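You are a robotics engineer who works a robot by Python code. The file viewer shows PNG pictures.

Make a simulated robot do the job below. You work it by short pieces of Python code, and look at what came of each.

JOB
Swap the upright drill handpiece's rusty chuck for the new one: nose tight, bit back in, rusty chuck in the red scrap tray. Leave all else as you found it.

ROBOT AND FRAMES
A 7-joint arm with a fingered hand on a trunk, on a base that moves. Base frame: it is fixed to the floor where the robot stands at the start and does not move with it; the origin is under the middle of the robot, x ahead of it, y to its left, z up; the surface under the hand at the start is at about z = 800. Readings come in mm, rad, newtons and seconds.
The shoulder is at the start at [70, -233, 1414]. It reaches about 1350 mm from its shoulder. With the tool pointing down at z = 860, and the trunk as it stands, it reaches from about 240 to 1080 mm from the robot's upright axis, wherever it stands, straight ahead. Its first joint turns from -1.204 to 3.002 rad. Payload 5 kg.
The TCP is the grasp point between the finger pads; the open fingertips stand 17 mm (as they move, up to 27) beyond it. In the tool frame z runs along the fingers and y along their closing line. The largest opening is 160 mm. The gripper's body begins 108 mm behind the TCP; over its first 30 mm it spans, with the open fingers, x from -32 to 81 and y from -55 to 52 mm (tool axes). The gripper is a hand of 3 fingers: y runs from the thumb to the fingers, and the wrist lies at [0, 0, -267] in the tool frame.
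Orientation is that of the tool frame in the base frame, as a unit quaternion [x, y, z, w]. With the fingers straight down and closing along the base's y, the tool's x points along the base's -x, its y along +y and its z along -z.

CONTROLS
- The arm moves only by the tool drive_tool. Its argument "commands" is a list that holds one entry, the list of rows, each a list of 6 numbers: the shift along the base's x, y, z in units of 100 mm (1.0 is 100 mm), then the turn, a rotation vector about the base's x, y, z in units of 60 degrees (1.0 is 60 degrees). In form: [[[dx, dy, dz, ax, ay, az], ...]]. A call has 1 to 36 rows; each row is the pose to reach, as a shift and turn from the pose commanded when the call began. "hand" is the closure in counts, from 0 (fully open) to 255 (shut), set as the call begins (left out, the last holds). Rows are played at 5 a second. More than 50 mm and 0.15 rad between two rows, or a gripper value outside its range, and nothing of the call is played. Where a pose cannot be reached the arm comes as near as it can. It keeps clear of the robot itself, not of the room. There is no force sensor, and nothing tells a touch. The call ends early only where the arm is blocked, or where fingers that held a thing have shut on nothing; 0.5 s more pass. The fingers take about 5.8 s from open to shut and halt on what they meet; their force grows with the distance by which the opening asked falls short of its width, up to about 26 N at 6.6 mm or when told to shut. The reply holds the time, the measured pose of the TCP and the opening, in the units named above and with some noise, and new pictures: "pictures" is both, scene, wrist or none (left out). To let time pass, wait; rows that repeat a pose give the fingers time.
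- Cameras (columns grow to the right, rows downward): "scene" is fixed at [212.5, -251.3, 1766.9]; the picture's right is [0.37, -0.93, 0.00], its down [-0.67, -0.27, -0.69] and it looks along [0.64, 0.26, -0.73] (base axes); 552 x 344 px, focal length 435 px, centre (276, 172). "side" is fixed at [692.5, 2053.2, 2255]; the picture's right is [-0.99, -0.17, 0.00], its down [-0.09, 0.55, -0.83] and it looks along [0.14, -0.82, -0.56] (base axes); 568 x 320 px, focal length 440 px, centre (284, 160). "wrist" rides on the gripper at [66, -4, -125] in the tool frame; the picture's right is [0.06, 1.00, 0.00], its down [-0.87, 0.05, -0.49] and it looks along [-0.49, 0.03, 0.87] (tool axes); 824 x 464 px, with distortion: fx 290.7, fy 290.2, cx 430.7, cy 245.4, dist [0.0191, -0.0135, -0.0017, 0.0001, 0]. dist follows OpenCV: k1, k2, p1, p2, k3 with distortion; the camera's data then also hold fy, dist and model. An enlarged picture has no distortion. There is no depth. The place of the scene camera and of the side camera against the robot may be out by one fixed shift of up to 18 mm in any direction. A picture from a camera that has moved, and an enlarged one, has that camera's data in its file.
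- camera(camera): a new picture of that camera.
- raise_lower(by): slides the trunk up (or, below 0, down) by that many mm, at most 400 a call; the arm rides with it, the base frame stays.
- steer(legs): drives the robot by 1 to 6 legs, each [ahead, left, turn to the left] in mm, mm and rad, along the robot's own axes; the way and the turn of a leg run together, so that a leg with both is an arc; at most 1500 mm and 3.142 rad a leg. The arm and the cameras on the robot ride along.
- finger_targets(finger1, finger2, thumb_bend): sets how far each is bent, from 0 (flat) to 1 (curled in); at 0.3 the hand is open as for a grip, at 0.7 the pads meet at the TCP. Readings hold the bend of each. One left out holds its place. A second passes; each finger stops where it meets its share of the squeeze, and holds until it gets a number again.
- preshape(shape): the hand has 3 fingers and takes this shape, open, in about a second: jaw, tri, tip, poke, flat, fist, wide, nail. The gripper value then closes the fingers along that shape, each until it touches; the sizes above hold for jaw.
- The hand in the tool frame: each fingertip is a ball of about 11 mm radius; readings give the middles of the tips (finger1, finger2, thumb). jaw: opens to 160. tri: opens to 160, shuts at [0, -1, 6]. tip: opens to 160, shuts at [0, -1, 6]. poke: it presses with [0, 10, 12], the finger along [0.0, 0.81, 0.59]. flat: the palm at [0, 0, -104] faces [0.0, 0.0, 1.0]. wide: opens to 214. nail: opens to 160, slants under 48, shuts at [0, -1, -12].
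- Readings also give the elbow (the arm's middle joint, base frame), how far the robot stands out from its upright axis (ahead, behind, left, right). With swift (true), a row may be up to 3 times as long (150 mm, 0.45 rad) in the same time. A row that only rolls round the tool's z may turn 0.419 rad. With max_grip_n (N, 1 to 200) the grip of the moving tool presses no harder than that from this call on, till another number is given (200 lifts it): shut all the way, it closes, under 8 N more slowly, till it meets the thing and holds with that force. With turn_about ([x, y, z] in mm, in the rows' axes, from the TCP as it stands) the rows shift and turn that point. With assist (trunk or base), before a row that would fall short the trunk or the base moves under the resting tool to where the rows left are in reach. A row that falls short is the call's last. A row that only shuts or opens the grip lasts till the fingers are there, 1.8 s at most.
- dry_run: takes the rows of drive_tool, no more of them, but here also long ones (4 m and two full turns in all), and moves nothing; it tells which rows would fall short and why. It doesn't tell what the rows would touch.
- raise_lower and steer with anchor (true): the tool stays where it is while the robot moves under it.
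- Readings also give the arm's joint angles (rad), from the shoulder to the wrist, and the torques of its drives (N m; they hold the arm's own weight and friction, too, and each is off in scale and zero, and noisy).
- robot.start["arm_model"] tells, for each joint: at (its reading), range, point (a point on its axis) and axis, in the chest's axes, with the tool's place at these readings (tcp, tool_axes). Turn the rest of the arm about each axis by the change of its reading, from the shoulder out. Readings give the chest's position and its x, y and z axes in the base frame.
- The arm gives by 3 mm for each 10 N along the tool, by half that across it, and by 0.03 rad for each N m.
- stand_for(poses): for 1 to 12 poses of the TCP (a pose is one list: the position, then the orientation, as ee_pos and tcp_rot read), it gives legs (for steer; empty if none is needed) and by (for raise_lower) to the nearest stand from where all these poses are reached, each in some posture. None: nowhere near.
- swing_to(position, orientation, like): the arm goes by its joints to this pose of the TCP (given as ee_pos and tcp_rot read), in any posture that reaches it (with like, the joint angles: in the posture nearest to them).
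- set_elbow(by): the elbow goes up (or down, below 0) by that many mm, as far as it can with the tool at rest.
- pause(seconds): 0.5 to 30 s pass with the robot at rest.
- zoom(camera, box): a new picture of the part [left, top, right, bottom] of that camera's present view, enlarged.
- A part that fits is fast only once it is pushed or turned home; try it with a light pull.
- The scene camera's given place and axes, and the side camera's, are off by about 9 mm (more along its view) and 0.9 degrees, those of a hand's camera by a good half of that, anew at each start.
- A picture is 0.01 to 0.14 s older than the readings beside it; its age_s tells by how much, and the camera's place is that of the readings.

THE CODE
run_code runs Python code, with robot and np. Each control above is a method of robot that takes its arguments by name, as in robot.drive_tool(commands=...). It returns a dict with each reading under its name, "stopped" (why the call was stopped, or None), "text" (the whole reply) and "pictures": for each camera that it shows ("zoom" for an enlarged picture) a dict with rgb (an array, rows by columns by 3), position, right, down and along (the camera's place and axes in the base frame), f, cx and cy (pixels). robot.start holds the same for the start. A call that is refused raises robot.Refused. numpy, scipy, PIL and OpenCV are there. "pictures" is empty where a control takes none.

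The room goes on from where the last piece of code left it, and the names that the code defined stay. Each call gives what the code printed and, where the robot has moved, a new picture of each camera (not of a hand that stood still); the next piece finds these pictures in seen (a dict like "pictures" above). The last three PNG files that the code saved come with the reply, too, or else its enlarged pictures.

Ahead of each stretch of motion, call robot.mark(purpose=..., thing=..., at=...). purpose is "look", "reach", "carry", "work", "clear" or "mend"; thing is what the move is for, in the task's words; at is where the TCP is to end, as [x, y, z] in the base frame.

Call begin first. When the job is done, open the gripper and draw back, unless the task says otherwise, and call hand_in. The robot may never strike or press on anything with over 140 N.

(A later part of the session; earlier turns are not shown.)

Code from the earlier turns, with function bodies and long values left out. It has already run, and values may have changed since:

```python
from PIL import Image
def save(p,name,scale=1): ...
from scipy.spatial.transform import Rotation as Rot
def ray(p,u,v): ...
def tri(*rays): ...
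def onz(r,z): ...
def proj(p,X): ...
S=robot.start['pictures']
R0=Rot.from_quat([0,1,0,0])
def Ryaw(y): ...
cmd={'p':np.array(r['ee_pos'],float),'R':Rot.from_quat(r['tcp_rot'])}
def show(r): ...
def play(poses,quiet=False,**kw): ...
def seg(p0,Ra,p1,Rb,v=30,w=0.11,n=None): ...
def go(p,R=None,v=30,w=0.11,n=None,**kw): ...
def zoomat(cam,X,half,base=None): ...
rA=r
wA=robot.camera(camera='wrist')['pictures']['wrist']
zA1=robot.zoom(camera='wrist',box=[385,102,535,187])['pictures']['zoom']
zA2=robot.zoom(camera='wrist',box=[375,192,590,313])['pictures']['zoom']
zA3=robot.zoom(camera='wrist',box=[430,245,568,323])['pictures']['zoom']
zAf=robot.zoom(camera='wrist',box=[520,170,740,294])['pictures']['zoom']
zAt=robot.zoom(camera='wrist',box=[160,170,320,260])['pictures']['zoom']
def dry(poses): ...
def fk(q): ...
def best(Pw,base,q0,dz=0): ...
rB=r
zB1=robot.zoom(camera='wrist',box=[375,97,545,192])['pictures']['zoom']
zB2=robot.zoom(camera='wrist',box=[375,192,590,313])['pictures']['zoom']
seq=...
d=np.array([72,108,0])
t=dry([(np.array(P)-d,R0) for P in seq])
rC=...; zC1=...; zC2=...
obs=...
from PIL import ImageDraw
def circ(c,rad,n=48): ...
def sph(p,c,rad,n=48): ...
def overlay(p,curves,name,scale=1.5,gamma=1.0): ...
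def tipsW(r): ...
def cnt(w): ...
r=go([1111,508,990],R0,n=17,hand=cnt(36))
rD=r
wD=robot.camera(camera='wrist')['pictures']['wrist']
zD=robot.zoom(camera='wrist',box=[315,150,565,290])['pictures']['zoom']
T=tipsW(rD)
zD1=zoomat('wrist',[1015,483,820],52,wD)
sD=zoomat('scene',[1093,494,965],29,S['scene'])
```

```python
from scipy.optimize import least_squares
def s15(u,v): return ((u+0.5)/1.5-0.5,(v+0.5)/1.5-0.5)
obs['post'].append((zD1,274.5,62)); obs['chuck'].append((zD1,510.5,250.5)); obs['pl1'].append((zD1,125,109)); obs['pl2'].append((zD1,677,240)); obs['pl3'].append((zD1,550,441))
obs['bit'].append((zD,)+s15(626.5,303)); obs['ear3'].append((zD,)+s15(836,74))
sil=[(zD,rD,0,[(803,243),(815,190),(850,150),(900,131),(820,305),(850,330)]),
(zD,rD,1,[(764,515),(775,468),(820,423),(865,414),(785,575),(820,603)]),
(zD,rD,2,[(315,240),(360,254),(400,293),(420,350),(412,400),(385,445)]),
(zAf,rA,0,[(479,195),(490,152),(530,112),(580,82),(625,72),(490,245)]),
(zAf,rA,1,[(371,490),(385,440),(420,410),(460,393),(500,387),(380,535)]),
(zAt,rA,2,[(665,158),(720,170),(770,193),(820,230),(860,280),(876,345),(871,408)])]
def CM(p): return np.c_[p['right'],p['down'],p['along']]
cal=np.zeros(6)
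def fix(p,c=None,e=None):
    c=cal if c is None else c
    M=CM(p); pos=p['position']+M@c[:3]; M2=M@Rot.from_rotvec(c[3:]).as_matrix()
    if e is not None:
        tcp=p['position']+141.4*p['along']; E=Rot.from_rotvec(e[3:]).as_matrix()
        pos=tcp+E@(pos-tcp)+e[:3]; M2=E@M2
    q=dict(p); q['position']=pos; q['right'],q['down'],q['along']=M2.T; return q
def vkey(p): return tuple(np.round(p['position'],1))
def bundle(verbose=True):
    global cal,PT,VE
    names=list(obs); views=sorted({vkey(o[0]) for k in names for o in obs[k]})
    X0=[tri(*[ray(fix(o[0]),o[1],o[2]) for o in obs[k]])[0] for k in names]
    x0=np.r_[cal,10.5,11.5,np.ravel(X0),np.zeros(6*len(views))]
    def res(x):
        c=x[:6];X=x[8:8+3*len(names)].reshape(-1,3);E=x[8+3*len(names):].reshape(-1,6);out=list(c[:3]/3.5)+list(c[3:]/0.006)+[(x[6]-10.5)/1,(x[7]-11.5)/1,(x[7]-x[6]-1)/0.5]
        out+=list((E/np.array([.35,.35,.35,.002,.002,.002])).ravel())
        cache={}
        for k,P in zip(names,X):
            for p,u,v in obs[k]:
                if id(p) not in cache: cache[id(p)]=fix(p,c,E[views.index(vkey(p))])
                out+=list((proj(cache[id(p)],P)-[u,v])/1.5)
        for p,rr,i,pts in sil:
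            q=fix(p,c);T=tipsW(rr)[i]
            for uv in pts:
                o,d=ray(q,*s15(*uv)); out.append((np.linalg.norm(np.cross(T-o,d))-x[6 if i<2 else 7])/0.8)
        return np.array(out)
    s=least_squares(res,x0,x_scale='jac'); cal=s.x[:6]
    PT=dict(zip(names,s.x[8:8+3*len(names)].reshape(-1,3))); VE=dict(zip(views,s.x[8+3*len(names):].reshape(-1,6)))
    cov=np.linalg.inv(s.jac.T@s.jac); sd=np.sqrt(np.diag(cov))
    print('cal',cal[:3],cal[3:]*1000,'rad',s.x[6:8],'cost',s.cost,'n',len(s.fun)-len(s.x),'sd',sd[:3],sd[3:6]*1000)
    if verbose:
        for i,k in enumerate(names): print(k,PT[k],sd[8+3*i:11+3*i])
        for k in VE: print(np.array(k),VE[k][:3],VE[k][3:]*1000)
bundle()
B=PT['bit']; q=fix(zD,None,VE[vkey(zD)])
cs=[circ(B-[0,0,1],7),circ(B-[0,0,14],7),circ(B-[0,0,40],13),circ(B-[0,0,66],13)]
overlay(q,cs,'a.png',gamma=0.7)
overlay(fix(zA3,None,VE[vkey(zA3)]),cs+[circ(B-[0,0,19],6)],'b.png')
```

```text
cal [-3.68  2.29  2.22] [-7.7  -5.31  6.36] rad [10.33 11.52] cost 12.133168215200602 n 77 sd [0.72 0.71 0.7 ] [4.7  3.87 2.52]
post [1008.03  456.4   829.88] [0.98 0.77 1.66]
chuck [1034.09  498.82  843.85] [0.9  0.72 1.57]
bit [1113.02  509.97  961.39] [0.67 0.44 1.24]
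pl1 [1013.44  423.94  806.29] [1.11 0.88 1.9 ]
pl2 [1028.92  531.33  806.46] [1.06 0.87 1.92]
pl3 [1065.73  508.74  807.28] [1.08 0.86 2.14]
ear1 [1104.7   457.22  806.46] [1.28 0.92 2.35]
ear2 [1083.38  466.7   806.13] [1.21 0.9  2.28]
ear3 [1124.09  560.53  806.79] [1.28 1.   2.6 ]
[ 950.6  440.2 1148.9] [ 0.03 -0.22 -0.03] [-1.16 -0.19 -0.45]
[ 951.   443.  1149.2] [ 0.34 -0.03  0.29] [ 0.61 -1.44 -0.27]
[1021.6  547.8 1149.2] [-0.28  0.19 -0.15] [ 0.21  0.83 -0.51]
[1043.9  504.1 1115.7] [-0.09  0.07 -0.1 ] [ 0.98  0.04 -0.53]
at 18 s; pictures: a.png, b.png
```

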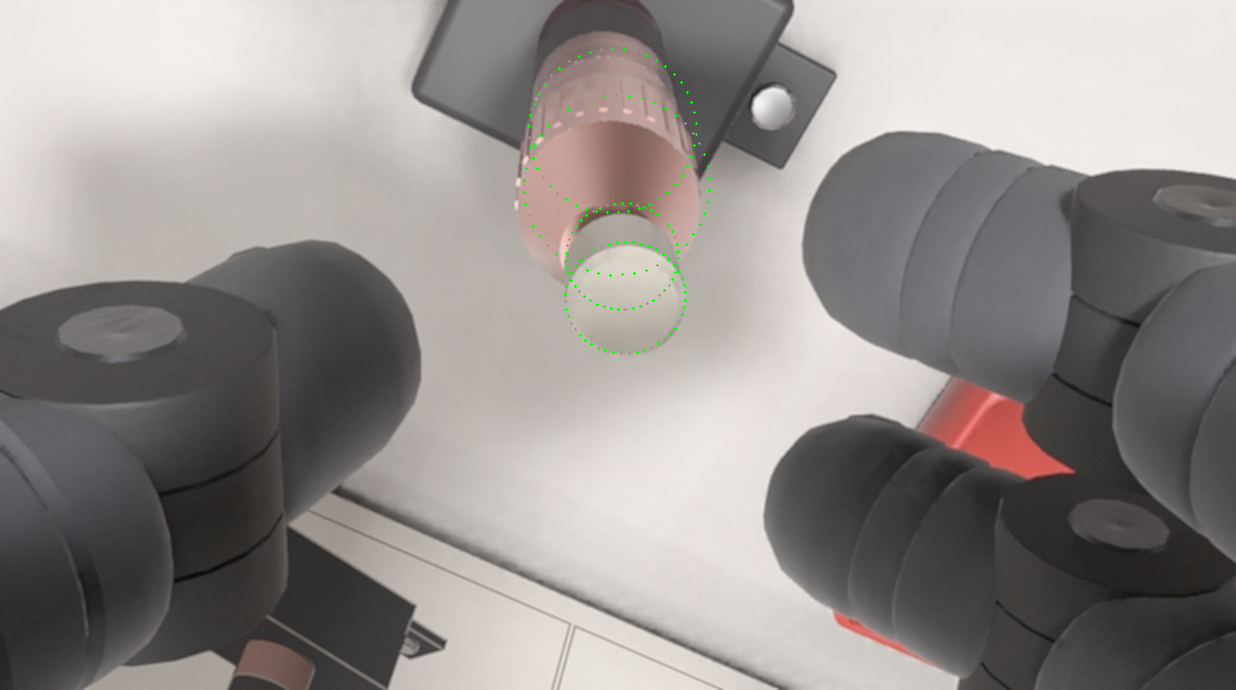

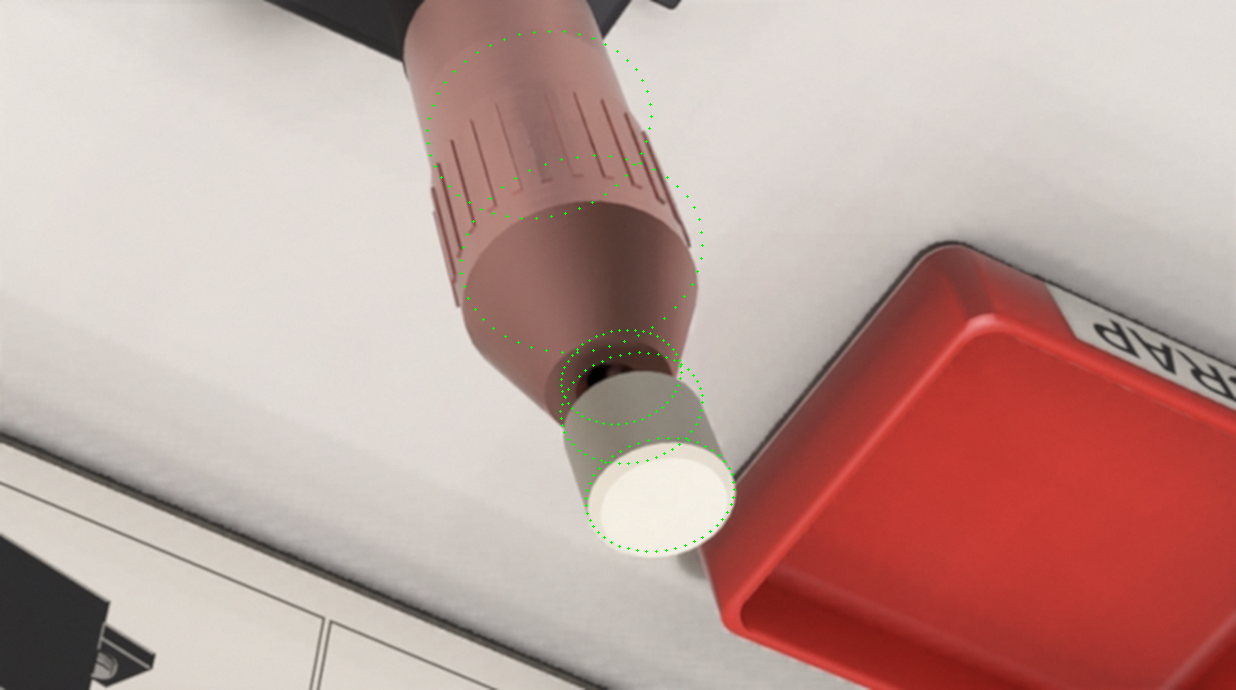

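```python
r=go([1113.2,507.4,961.5],R0,n=5,hand=cnt(20)); rE=r
def wz(box=(350,170,530,271)): return robot.zoom(camera='wrist',box=list(box))['pictures']['zoom']
zE=wz(); save(zE,'a.png',1.5)
zE2=wz((330,80,560,210)); save(zE2,'c.png',1.5)
sE=zoomat('scene',[1093,494,950],29,S['scene']); save(sE,'b.png',2)
```

```text
t 19.1 stop None ee [1114.5, 508.6, 961.4] cmd [1113.2  507.4  961.5] yaw -0.000 zaxis 0.000 0.000 w 19.4
  tips [[15.0, 20.7, 5.7], [-16.0, 20.1, 5.9], [-0.2, -21.6, 4.3]] q [-0.792, 1.806, 0.438, 2.121, -1.175, -0.052, 1.199] tau [25.25, 29.22, 16.96, 2.08, -0.19, 0.13, -0.1]
at 19 s; pictures: scene, wrist, side, a.png, c.png, b.png
```

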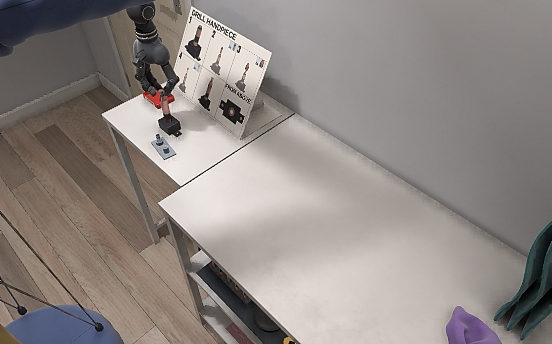

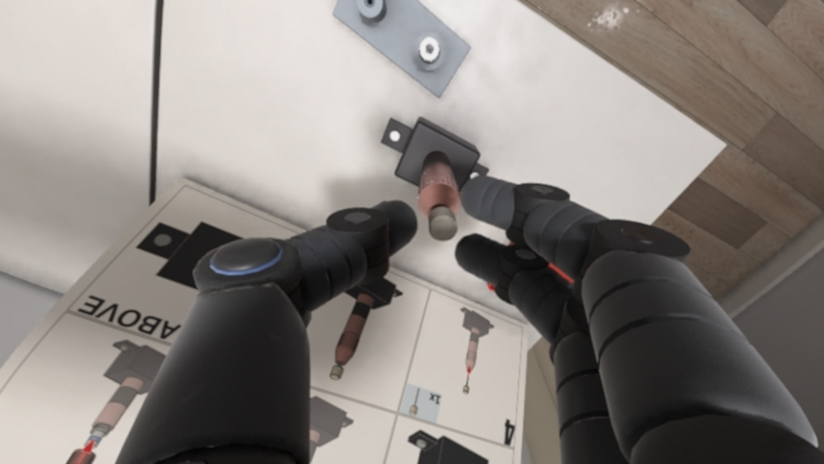

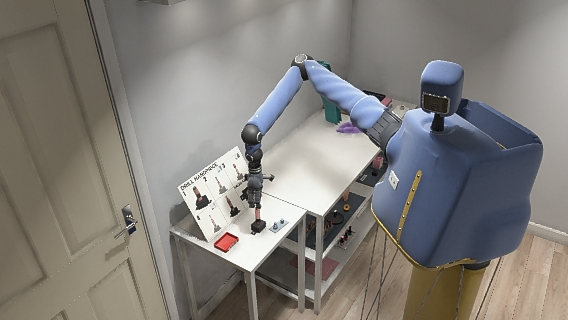

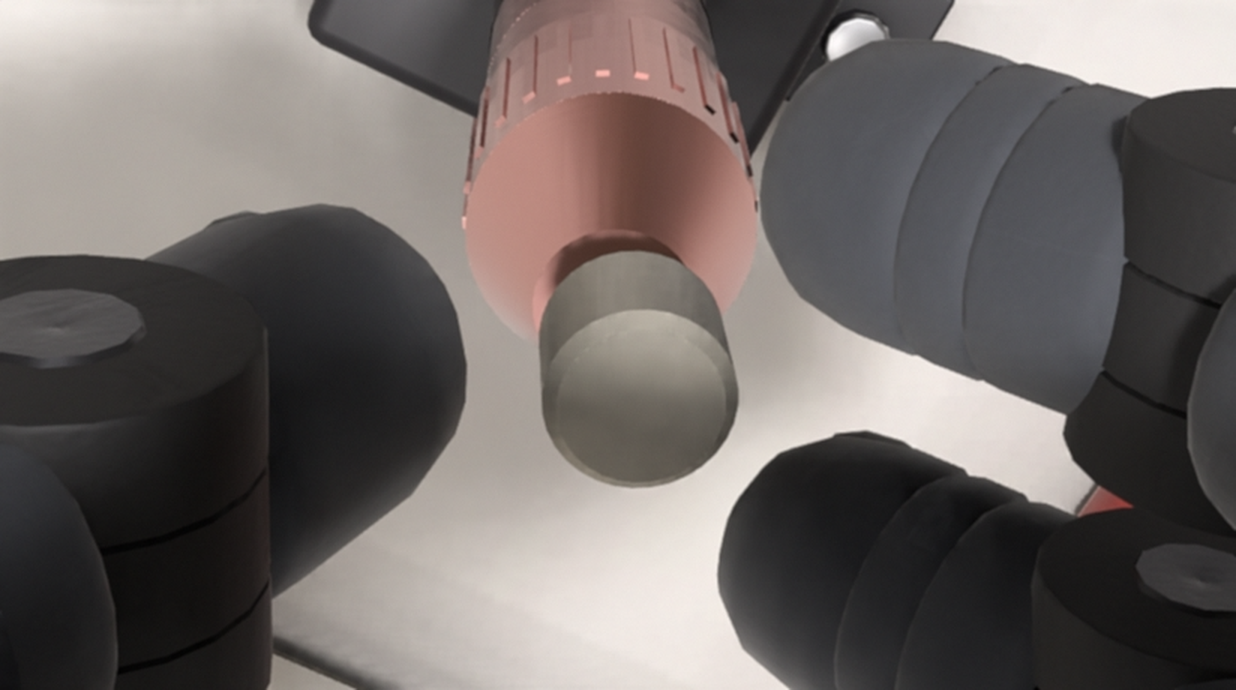

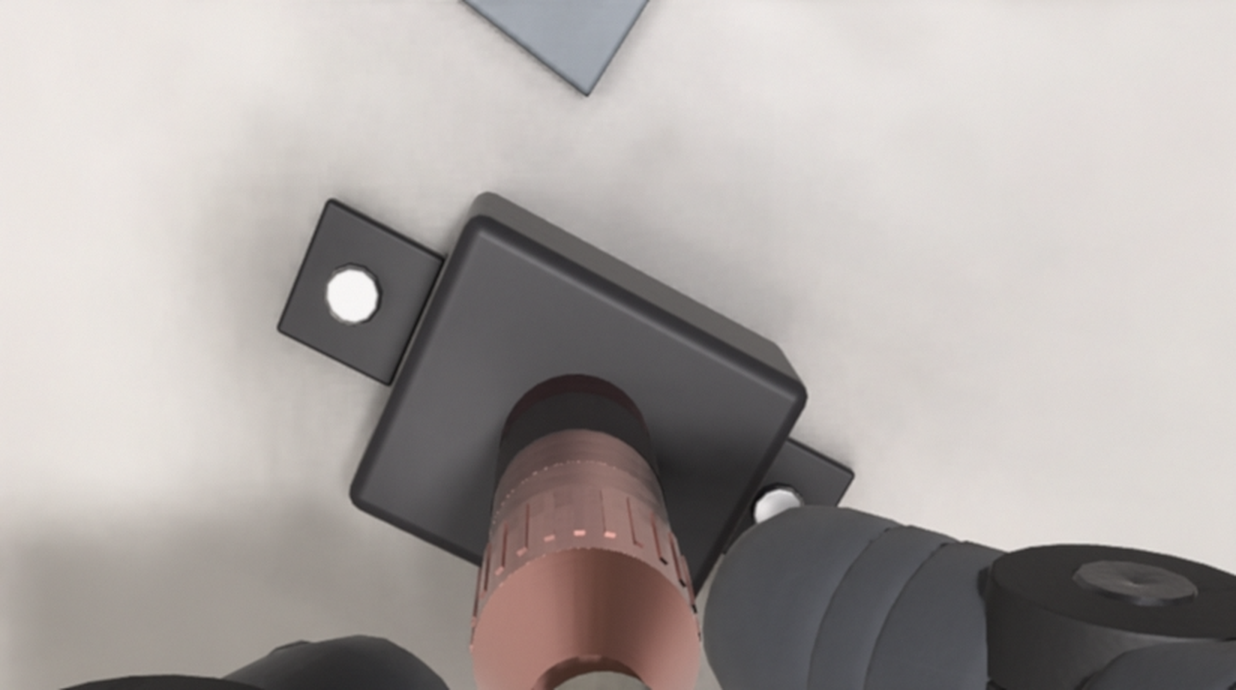

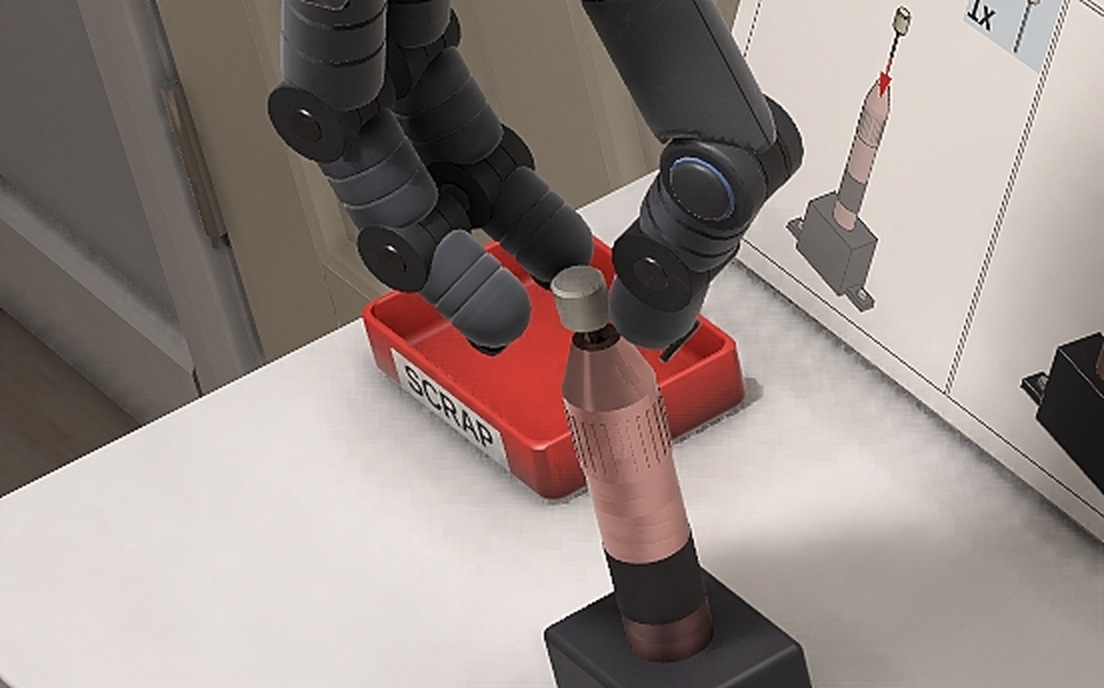

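```python
obs['bit'].append((zE,)+s15(641,404)); obs['pl3'].append((zE2,)+s15(587,96)); obs['ear1'].append((zE2,)+s15(277,329)); obs['ear2'].append((zE2,)+s15(329,199)); obs['ear3'].append((zE2,)+s15(855,473))
sil+=[(zE,rE,0,[(761,195),(772,125),(830,61),(900,38),(772,245),(805,300)]),(zE,rE,1,[(718,570),(735,505),(780,455),(835,435),(735,635)]),(zE,rE,2,[(318,204),(390,228),(440,275),(466,365),(450,432),(412,492)])]
bundle()
# camera in tool frame
def toolcam(p):
    q=dict(p); Rt=Rot.from_quat(rE['tcp_rot']).as_matrix()
    q['position']=TC[0]; q['right'],q['down'],q['along']=TC[1].T; return fix(q)
L=[(zA1,rA),(zB1,rB),(zC1,rC),(zD,rD),(zE,rE)]
for z,rr in L:
    Rt=Rot.from_quat(rr['tcp_rot']).as_matrix(); print(Rt.T@(z['position']-rr['ee_pos']),1000*Rt.T@z['along'])
TC=(np.mean([Rot.from_quat(rr['tcp_rot']).as_matrix().T@(z['position']-rr['ee_pos']) for z,rr in L],0),
    Rot.from_matrix([Rot.from_quat(rr['tcp_rot']).as_matrix().T@CM(z) for z,rr in L]).mean().as_matrix())
print('bit in tool',onz(ray(toolcam(zE),*s15(641,404)),961.4-PT['bit'][2]))
def fitcirc(items,x0,fixed={}):
    # items: list of (cam, pts in px); params x,y,z,r of a level circle
    idx=[i for i in range(4) if i not in fixed]
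    def full(v):
        x=np.array(x0,float); x[idx]=v
        for i,a in fixed.items(): x[i]=a
        return x
    def res(v):
        x=full(v); return [np.linalg.norm(onz(ray(q,*uv),x[2])[:2]-x[:2])-x[3] for q,pts in items for uv in pts]
    s=least_squares(res,np.array(x0,float)[idx]); return full(s.x),float(np.sqrt(np.mean(s.fun**2)))
def F(p): return fix(p,None,VE.get(vkey(p)))
def L15(l): return [s15(*a) for a in l]
print('cone base',fitcirc([(F(zE),L15([(466,230),(480,165),(530,112),(605,92),(690,112),(740,160),(758,230),(740,290),(490,298)])),(F(zA3),L15([(463,310),(480,258),(530,215),(595,201),(660,222),(697,285)]))],[1113,509,929,13]))
print('band top',fitcirc([(F(zE2),L15([(502,478),(530,444),(578,429),(625,443),(655,475)])),(F(zA2),[(385,213),(398,194),(422,185),(448,189),(464,207)])],[1113,509,880,12.5]))
print('body foot',fitcirc([(F(zE2),L15([(505,420),(532,388),(576,374),(620,387),(646,420)])),(F(zA2),[(369,164),(380,142),(404,131),(428,136),(441,153)])],[1113,509,840,12.5]))
print('bolts',(onz(ray(F(zC2),292,61.5),808)+onz(ray(F(zC2),540,180.5),808))/2)
```

```text
cal [-3.43  2.8   2.89] [-6.76 -5.12  5.29] rad [10.44 11.63] cost 25.070776519889517 n 104 sd [0.57 0.59 0.63] [3.89 3.2  2.45]
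post [1008.45  456.65  829.76] [0.79 0.69 1.53]
chuck [1034.47  499.08  843.63] [0.71 0.63 1.47]
bit [1113.51  510.44  960.95] [0.61 0.37 1.16]
pl1 [1013.87  424.22  806.24] [0.89 0.79 1.74]
pl2 [1029.22  531.56  806.28] [0.84 0.76 1.8 ]
pl3 [1066.05  508.94  807.06] [0.85 0.72 1.97]
ear1 [1104.96  457.63  806.35] [0.99 0.78 2.08]
ear2 [1083.7   467.01  806.03] [0.92 0.76 1.99]
ear3 [1124.24  560.91  806.59] [1.04 0.85 2.42]
[ 950.6  440.2 1148.9] [ 0.03 -0.19 -0.02] [-1.07 -0.25 -0.24]
[ 951.   443.  1149.2] [0.34 0.01 0.31] [ 0.74 -1.49 -0.03]
[1021.6  547.8 1149.2] [-0.36  0.26 -0.19] [ 0.19  1.24 -0.43]
[1043.9  504.1 1115.7] [-0.18  0.17 -0.12] [ 0.97  0.35 -0.45]
[1047.   504.9 1086.9] [ 0.17 -0.25  0.02] [ 0.34 -0.44 -0.42]
[  66.12   -3.94 -124.3 ] [-489.73   31.74  871.3 ]
[  66.58   -2.95 -124.62] [-492.92   29.64  869.48]
[  65.78   -3.49 -125.51] [-492.73   28.48  869.71]
[  66.55   -2.9  -126.03] [-491.06   29.2   870.68]
[  67.5   -3.7 -125.5] [-491.1   29.1  870.6]
bit in tool [0.26 2.51 0.45]
cone base (array([1113.98,  509.11,  927.69,   12.32]), 0.16223638979898208)
band top (array([1114.29,  509.25,  874.69,   11.78]), 0.07667897338482386)
body foot (array([1114.25,  509.17,  840.31,   11.74]), 0.21950865086289154)
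bolts [1115.17  509.17  808.  ]
at 19 s; pictures: none, as the robot has not moved
```

```python
r=play([(cmd['p'],cmd['R'])],hand=255,max_grip_n=12); rF=r; print(r['text'])
zF=wz(); save(zF,'a.png',1.5)
sF=zoomat('scene',[1093,494,950],29,S['scene']); save(sF,'b.png',2)
```

```text
t 20.7 stop None ee [1114.9, 505.4, 961.4] cmd [1113.2  507.4  961.5] yaw -0.000 zaxis 0.002 -0.002 w 0.7
  tips [[15.3, 4.9, 3.7], [-14.1, 8.9, 5.1], [-0.3, -10.7, 4.1]] q [-0.791, 1.806, 0.438, 2.121, -1.175, -0.054, 1.199] tau [25.37, 30.72, 18.76, 3.83, 1.48, 0.93, 0.01]
time_s: 20.7
ee_pos: [1114.9, 505.4, 961.4]
tcp_rot: [0.0, 1.0, -0.001, 0.001]
grip_width: 0.7
shape: jaw
bend: [0.72, 0.71, 0.7]
fingertips: [[15.3, 4.9, 3.7], [-14.1, 8.9, 5.1], [-0.3, -10.7, 4.1]]
joint angles: [-0.791, 1.806, 0.438, 2.121, -1.175, -0.054, 1.199]
joint torques: [25.37, 30.72, 18.76, 3.83, 1.48, 0.93, 0.01]
elbow: [942.7, 158.4, 1493.1]
joints allow a turn about the tool's z of: [1.745, -4.189]
trunk travel left (down, up): [-805.0, 135.0]
robot x, y, heading: [388.2, 736.0, 0.514]
stands out: [593.0, 280.0, 280.0, 880.0]
chest position: [391.3, 726.6, 1414.3]
chest axes: [[0.869, 0.4948, -0.0025], [-0.4948, 0.869, 0.0066], [0.0054, -0.0045, 1.0]]
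at 21 s; pictures: scene, wrist, side, a.png, b.png
```

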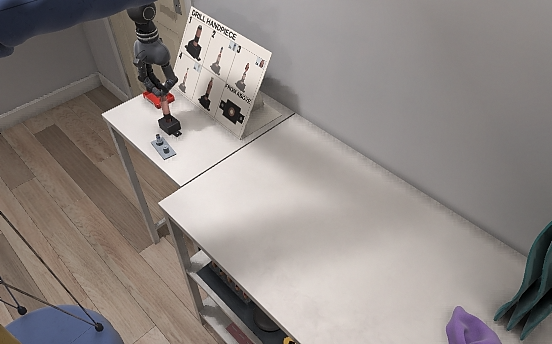

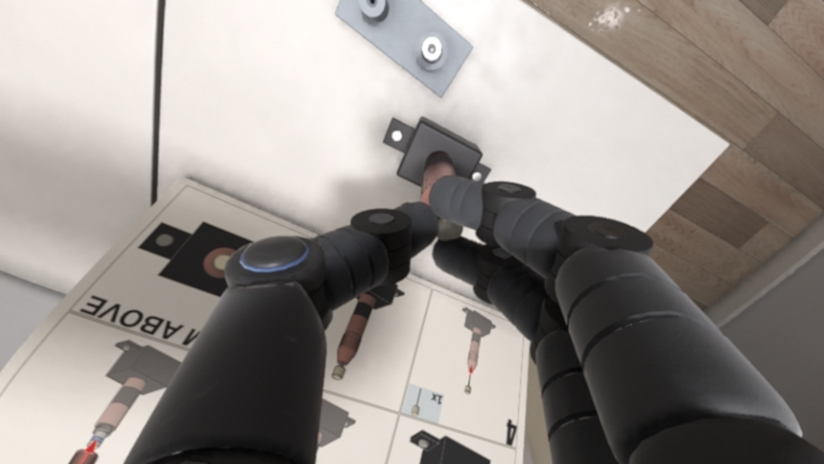

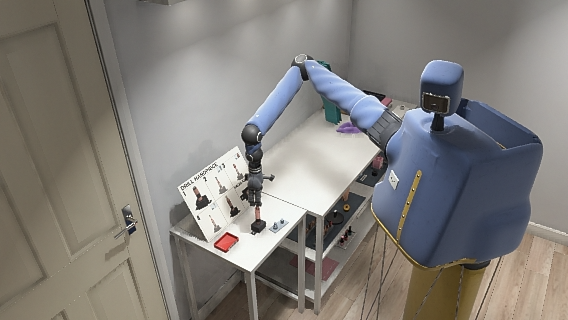

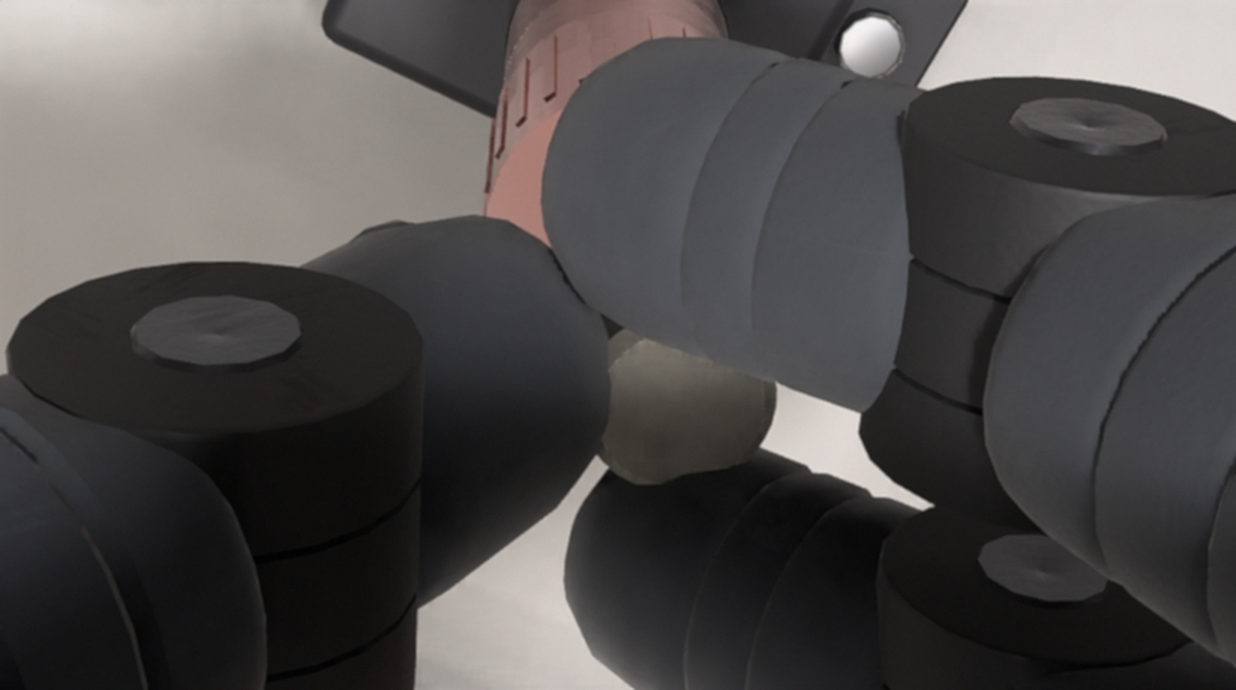

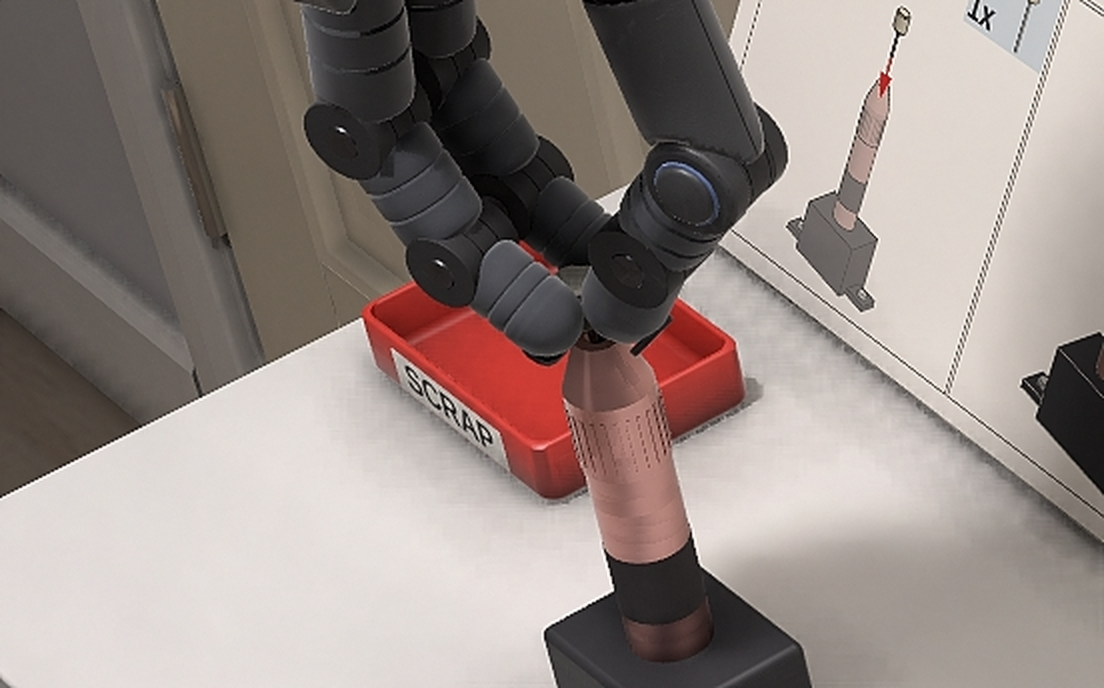

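```python
robot.mark(purpose='mend',thing='bit',at=[1113.2,505.4,960])
r=go([1113.0,505.4,960.0],R0,n=3,hand=cnt(13))
r=play([(cmd['p'],cmd['R'])],hand=253,max_grip_n=10); rF=r
zF=wz(); save(zF,'a.png',1.5)
sF=zoomat('scene',[1093,494,950],29,S['scene']); save(sF,'b.png',2)
```

```text
t 22.2 stop None ee [1112.6, 504.9, 959.9] cmd [1113.   505.4  960. ] yaw -0.000 zaxis 0.002 0.000 w 13.9
  tips [[14.6, 16.9, 5.7], [-15.3, 16.7, 7.1], [-0.8, -18.9, 4.8]] q [-0.789, 1.801, 0.436, 2.121, -1.175, -0.056, 1.194] tau [24.45, 30.07, 16.5, 1.71, -0.1, 0.1, -0.02]
t 23.4 stop None ee [1113.9, 506.1, 959.5] cmd [1113.   505.4  960. ] yaw -0.000 zaxis 0.002 0.000 w 0.0
  tips [[14.4, 9.0, 4.8], [-15.1, 8.6, 6.4], [0.0, -12.4, 5.0]] q [-0.791, 1.801, 0.435, 2.121, -1.175, -0.056, 1.194] tau [25.12, 29.44, 17.17, 2.52, 0.0, 0.4, -0.03]
at 23 s; pictures: scene, wrist, side, a.png, b.png
```

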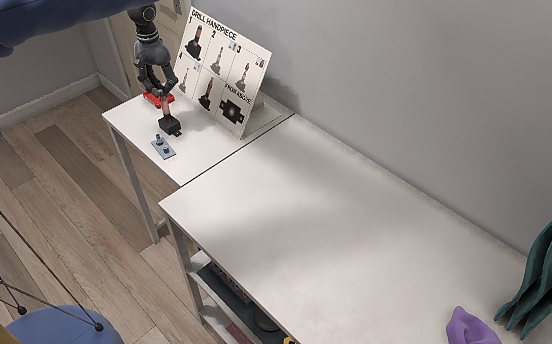

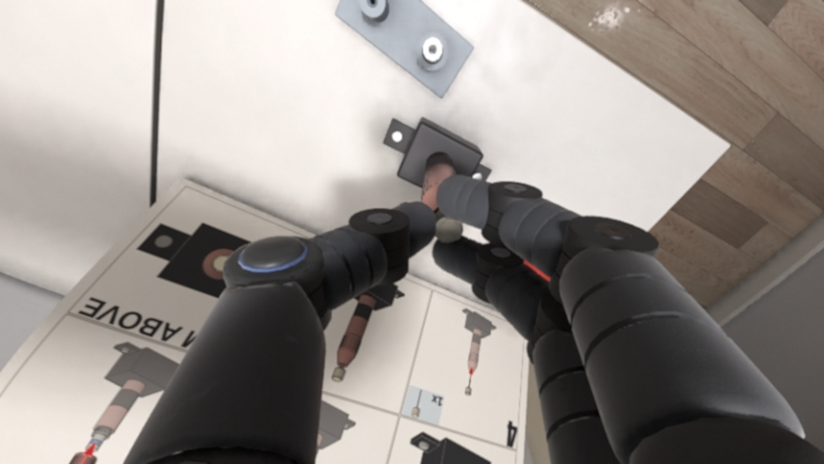

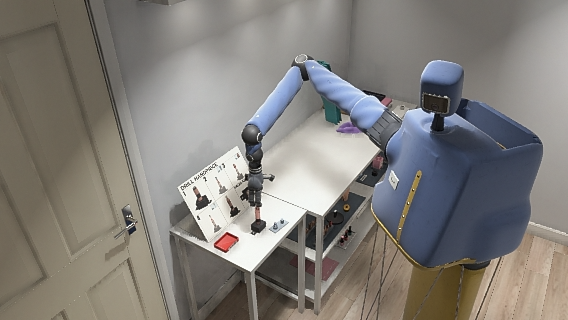

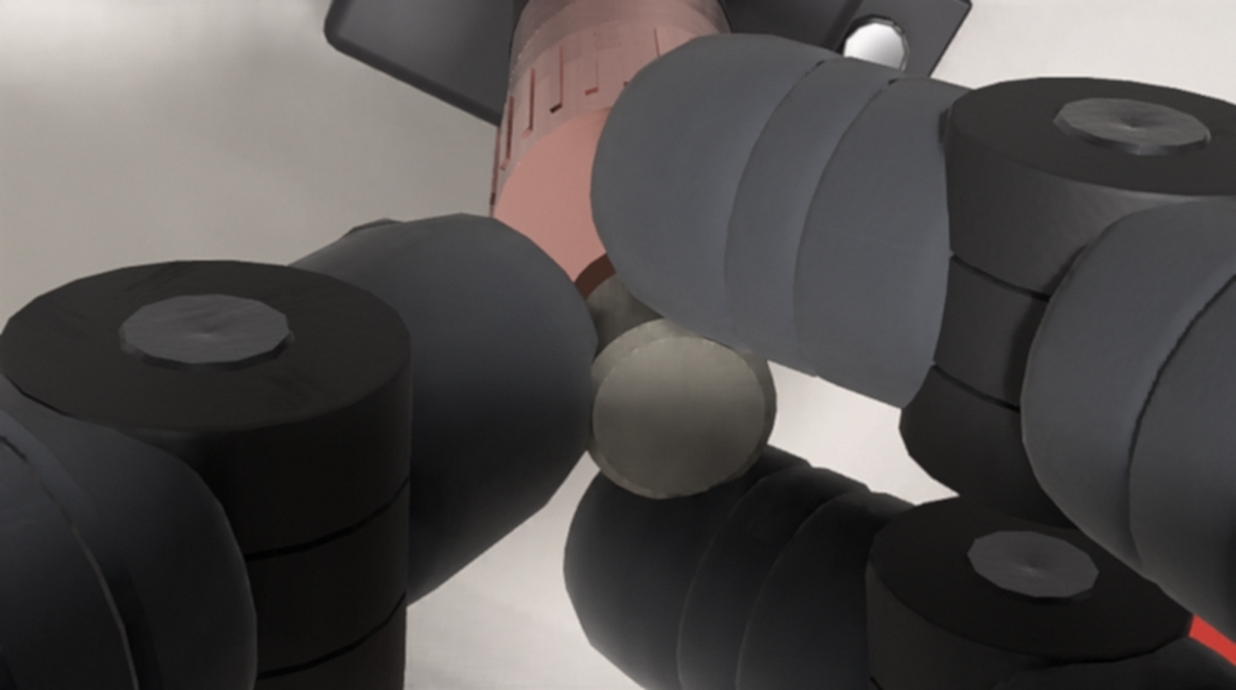

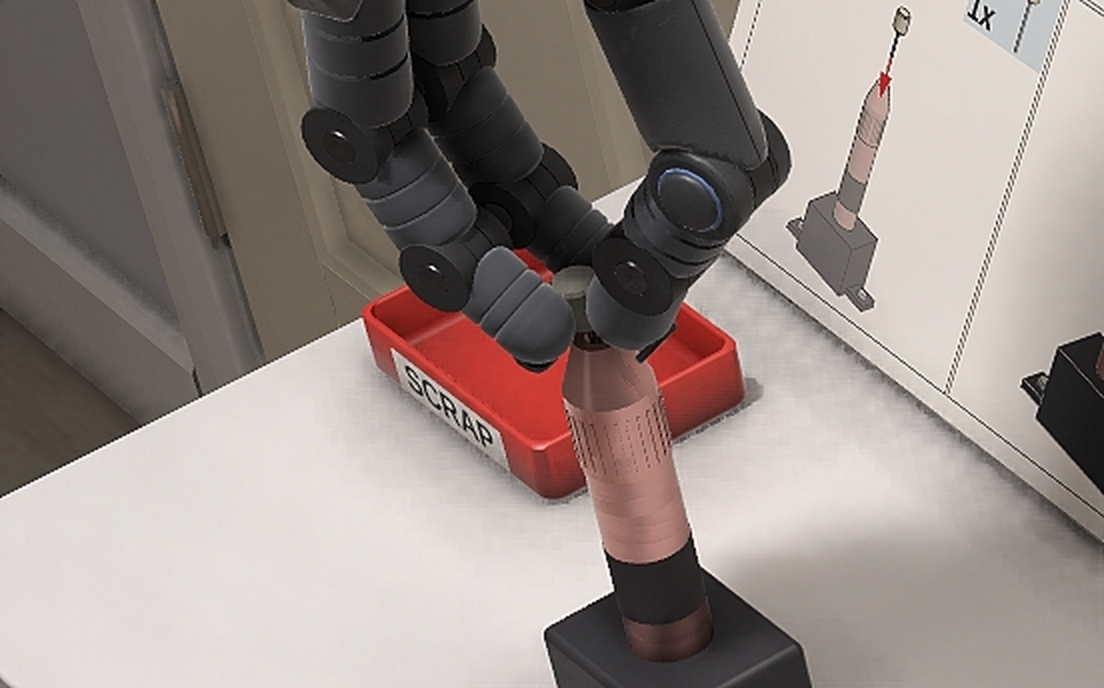

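```python
robot.mark(purpose='work',thing='bit',at=[1113,505.4,1010])
r=go([1113.2,505.0,980.0],R0,n=5); rG=r
zG=wz(); save(zG,'a.png',1.5)
sG=zoomat('scene',[1093,494,950],29,S['scene']); save(sG,'b.png',2)
dG=zoomat('side',[1110,494,950],27,S['side']); save(dG,'c.png',2)
```

```text
t 24.9 stop None ee [1113.2, 504.3, 980.7] cmd [1113.2  505.   980. ] yaw 0.000 zaxis 0.002 0.002 w 0.0
  tips [[15.1, 7.7, 5.4], [-15.2, 8.3, 5.9], [-0.5, -9.6, 3.9]] q [-0.754, 1.777, 0.461, 2.131, -1.236, -0.038, 1.194] tau [23.42, 31.24, 16.76, 1.41, -0.07, 0.23, -0.04]
at 25 s; pictures: scene, wrist, side, a.png, b.png, c.png
```

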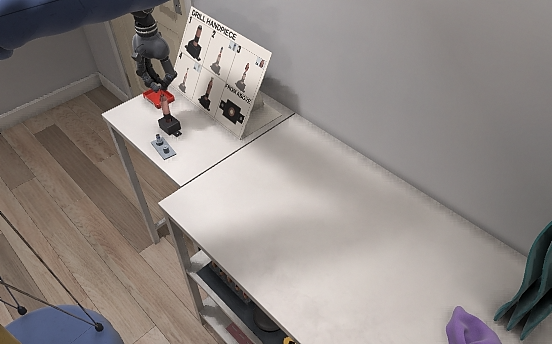

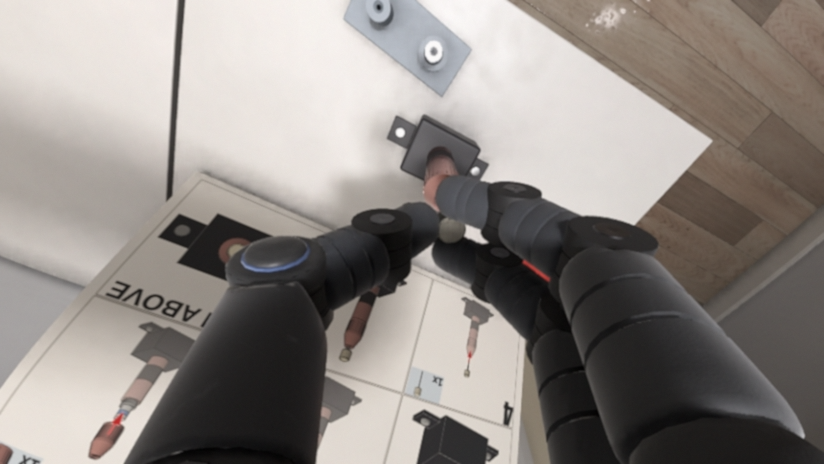

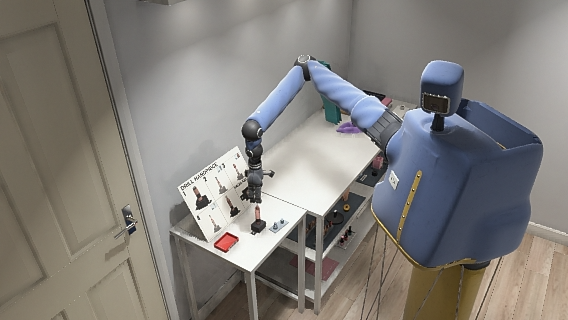

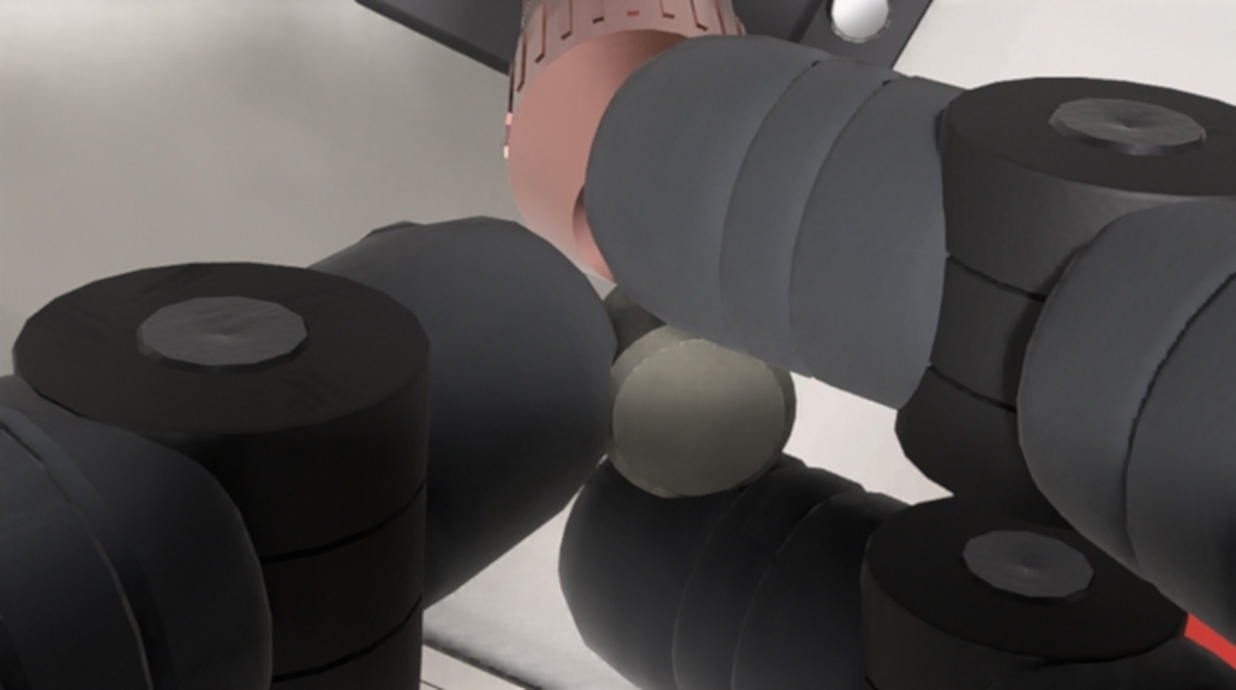

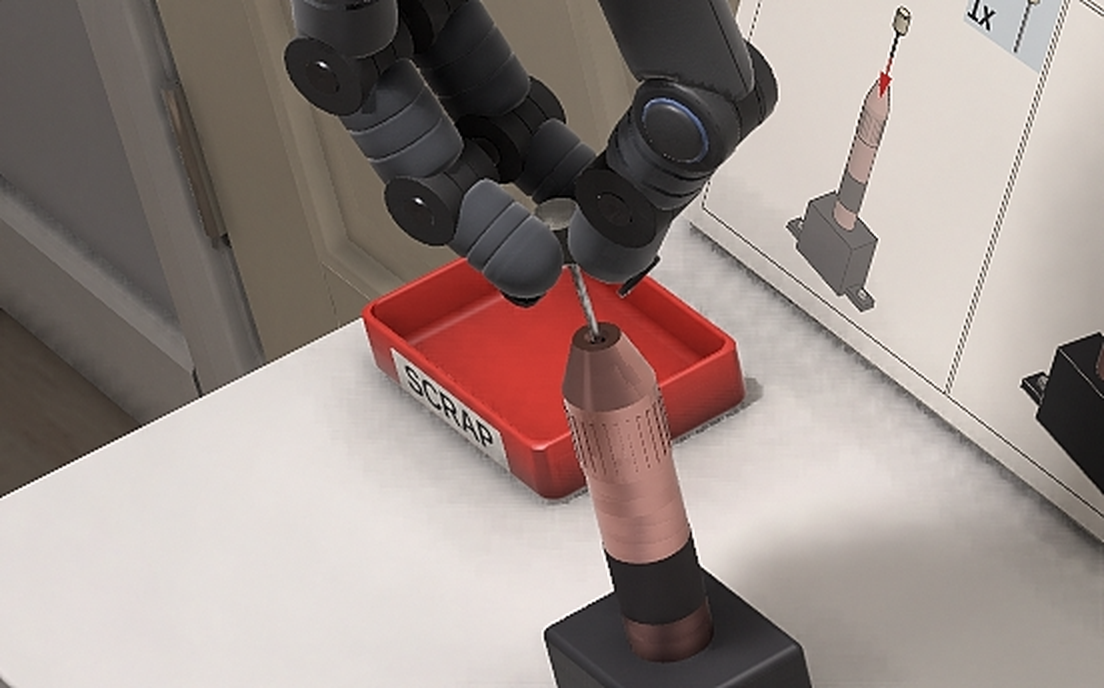

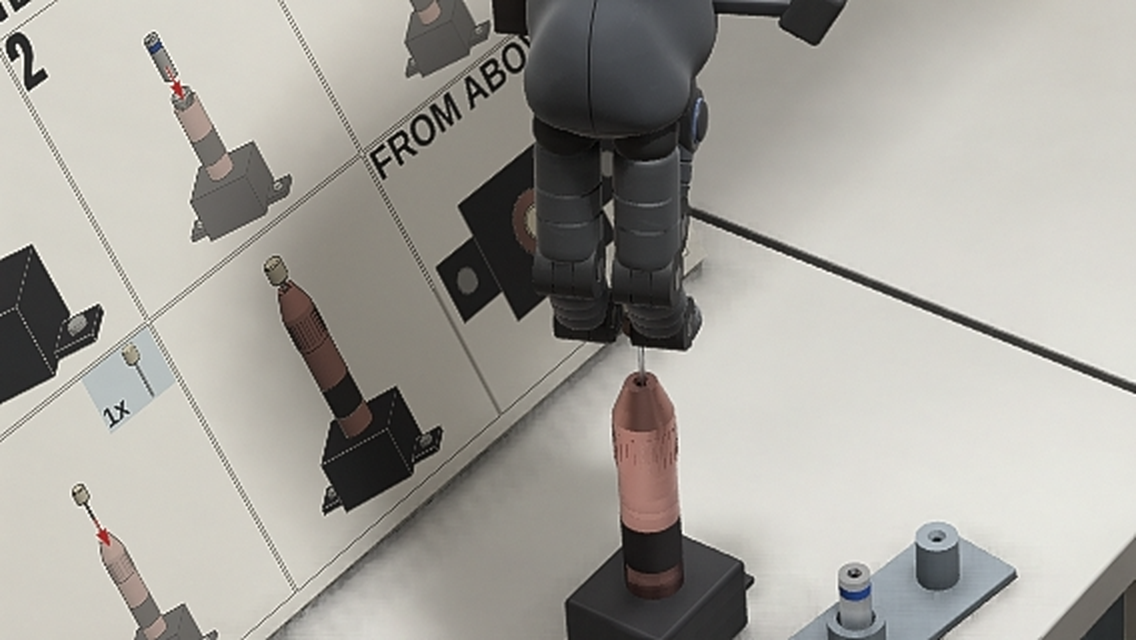

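```python
r=go([1113.2,503.8,1008.0],R0,n=6,max_grip_n=2.5); rH=r
zH=wz(); save(zH,'a.png',1.5)
SB=[117,70,209,127]; DB=[213,181,307,234]
def sz(box=None): return robot.zoom(camera='scene',box=box or SB)['pictures']['zoom']
def dz(box=None): return robot.zoom(camera='side',box=box or DB)['pictures']['zoom']
def avg(f,n=4):
    ps=[f() for _ in range(n)]; p=dict(ps[-1]); p['rgb']=np.mean([q['rgb'] for q in ps],0).astype(np.uint8); return p
def crop(p,c,h,k=6,gamma=1.0,curves=(),w=None):
    w=w or h
    u0,v0=int(round(c[0]-w)),int(round(c[1]-h))
    a=(255*(p['rgb']/255.)**gamma).astype(np.uint8)
    im=Image.fromarray(a).crop((u0,v0,u0+2*w,v0+2*h)).resize((2*w*k,2*h*k),Image.BICUBIC); D=ImageDraw.Draw(im)
    st=10 if k>=4 else 20
    for u in range(u0,u0+2*w):
        if u%st==0: x=(u-u0+0.5)*k; D.line([x,0,x,8],fill=(0,0,255)); D.text((x-8,9),str(u),fill=(0,0,255))
    for v in range(v0,v0+2*h):
        if v%st==0: y=(v-v0+0.5)*k; D.line([0,y,8,y],fill=(0,0,255)); D.text((10,y-5),str(v),fill=(0,0,255))
    for cv in curves:
        for X in cv:
            u,v=(proj(p,X)-[u0,v0]+0.5)*k; D.ellipse([u-1,v-1,u+1,v+1],fill=(0,255,0))
    return im,(u0,v0,k)
def pair(name,*cs):
    global CO
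    W=sum(c[0].width for c in cs); im=Image.new('RGB',(W,max(c[0].height for c in cs))); x=0; CO=[]
    for c in cs: im.paste(c[0],(x,0)); CO.append((x,)+c[1]); x+=c[0].width
    im.save(name); return CO
def px(co,x,y):
    x0,u0,v0,k=[c for c in co if c[0]<=x][-1]; return ((x-x0)/k-0.5+u0,y/k-0.5+v0)
sH=sz(); dH=dz()
save(sH,'c.png',2)
coH=pair('b.png',crop(sH,(272,115),60,6,w=50),crop(dH,(268,150),45,8,w=37))
```

```text
t 26.5 stop None ee [1113.5, 502.8, 1007.4] cmd [1113.2  503.8 1008. ] yaw -0.000 zaxis 0.002 0.000 w 0.3
  tips [[15.1, 8.9, 5.0], [-15.2, 8.3, 5.9], [0.9, -10.2, 4.5]] q [-0.668, 1.773, 0.44, 2.145, -1.288, -0.002, 1.203] tau [23.23, 33.12, 17.63, 0.59, -0.06, 0.22, -0.07]
at 26 s; pictures: scene, wrist, side, a.png, c.png, b.png
```

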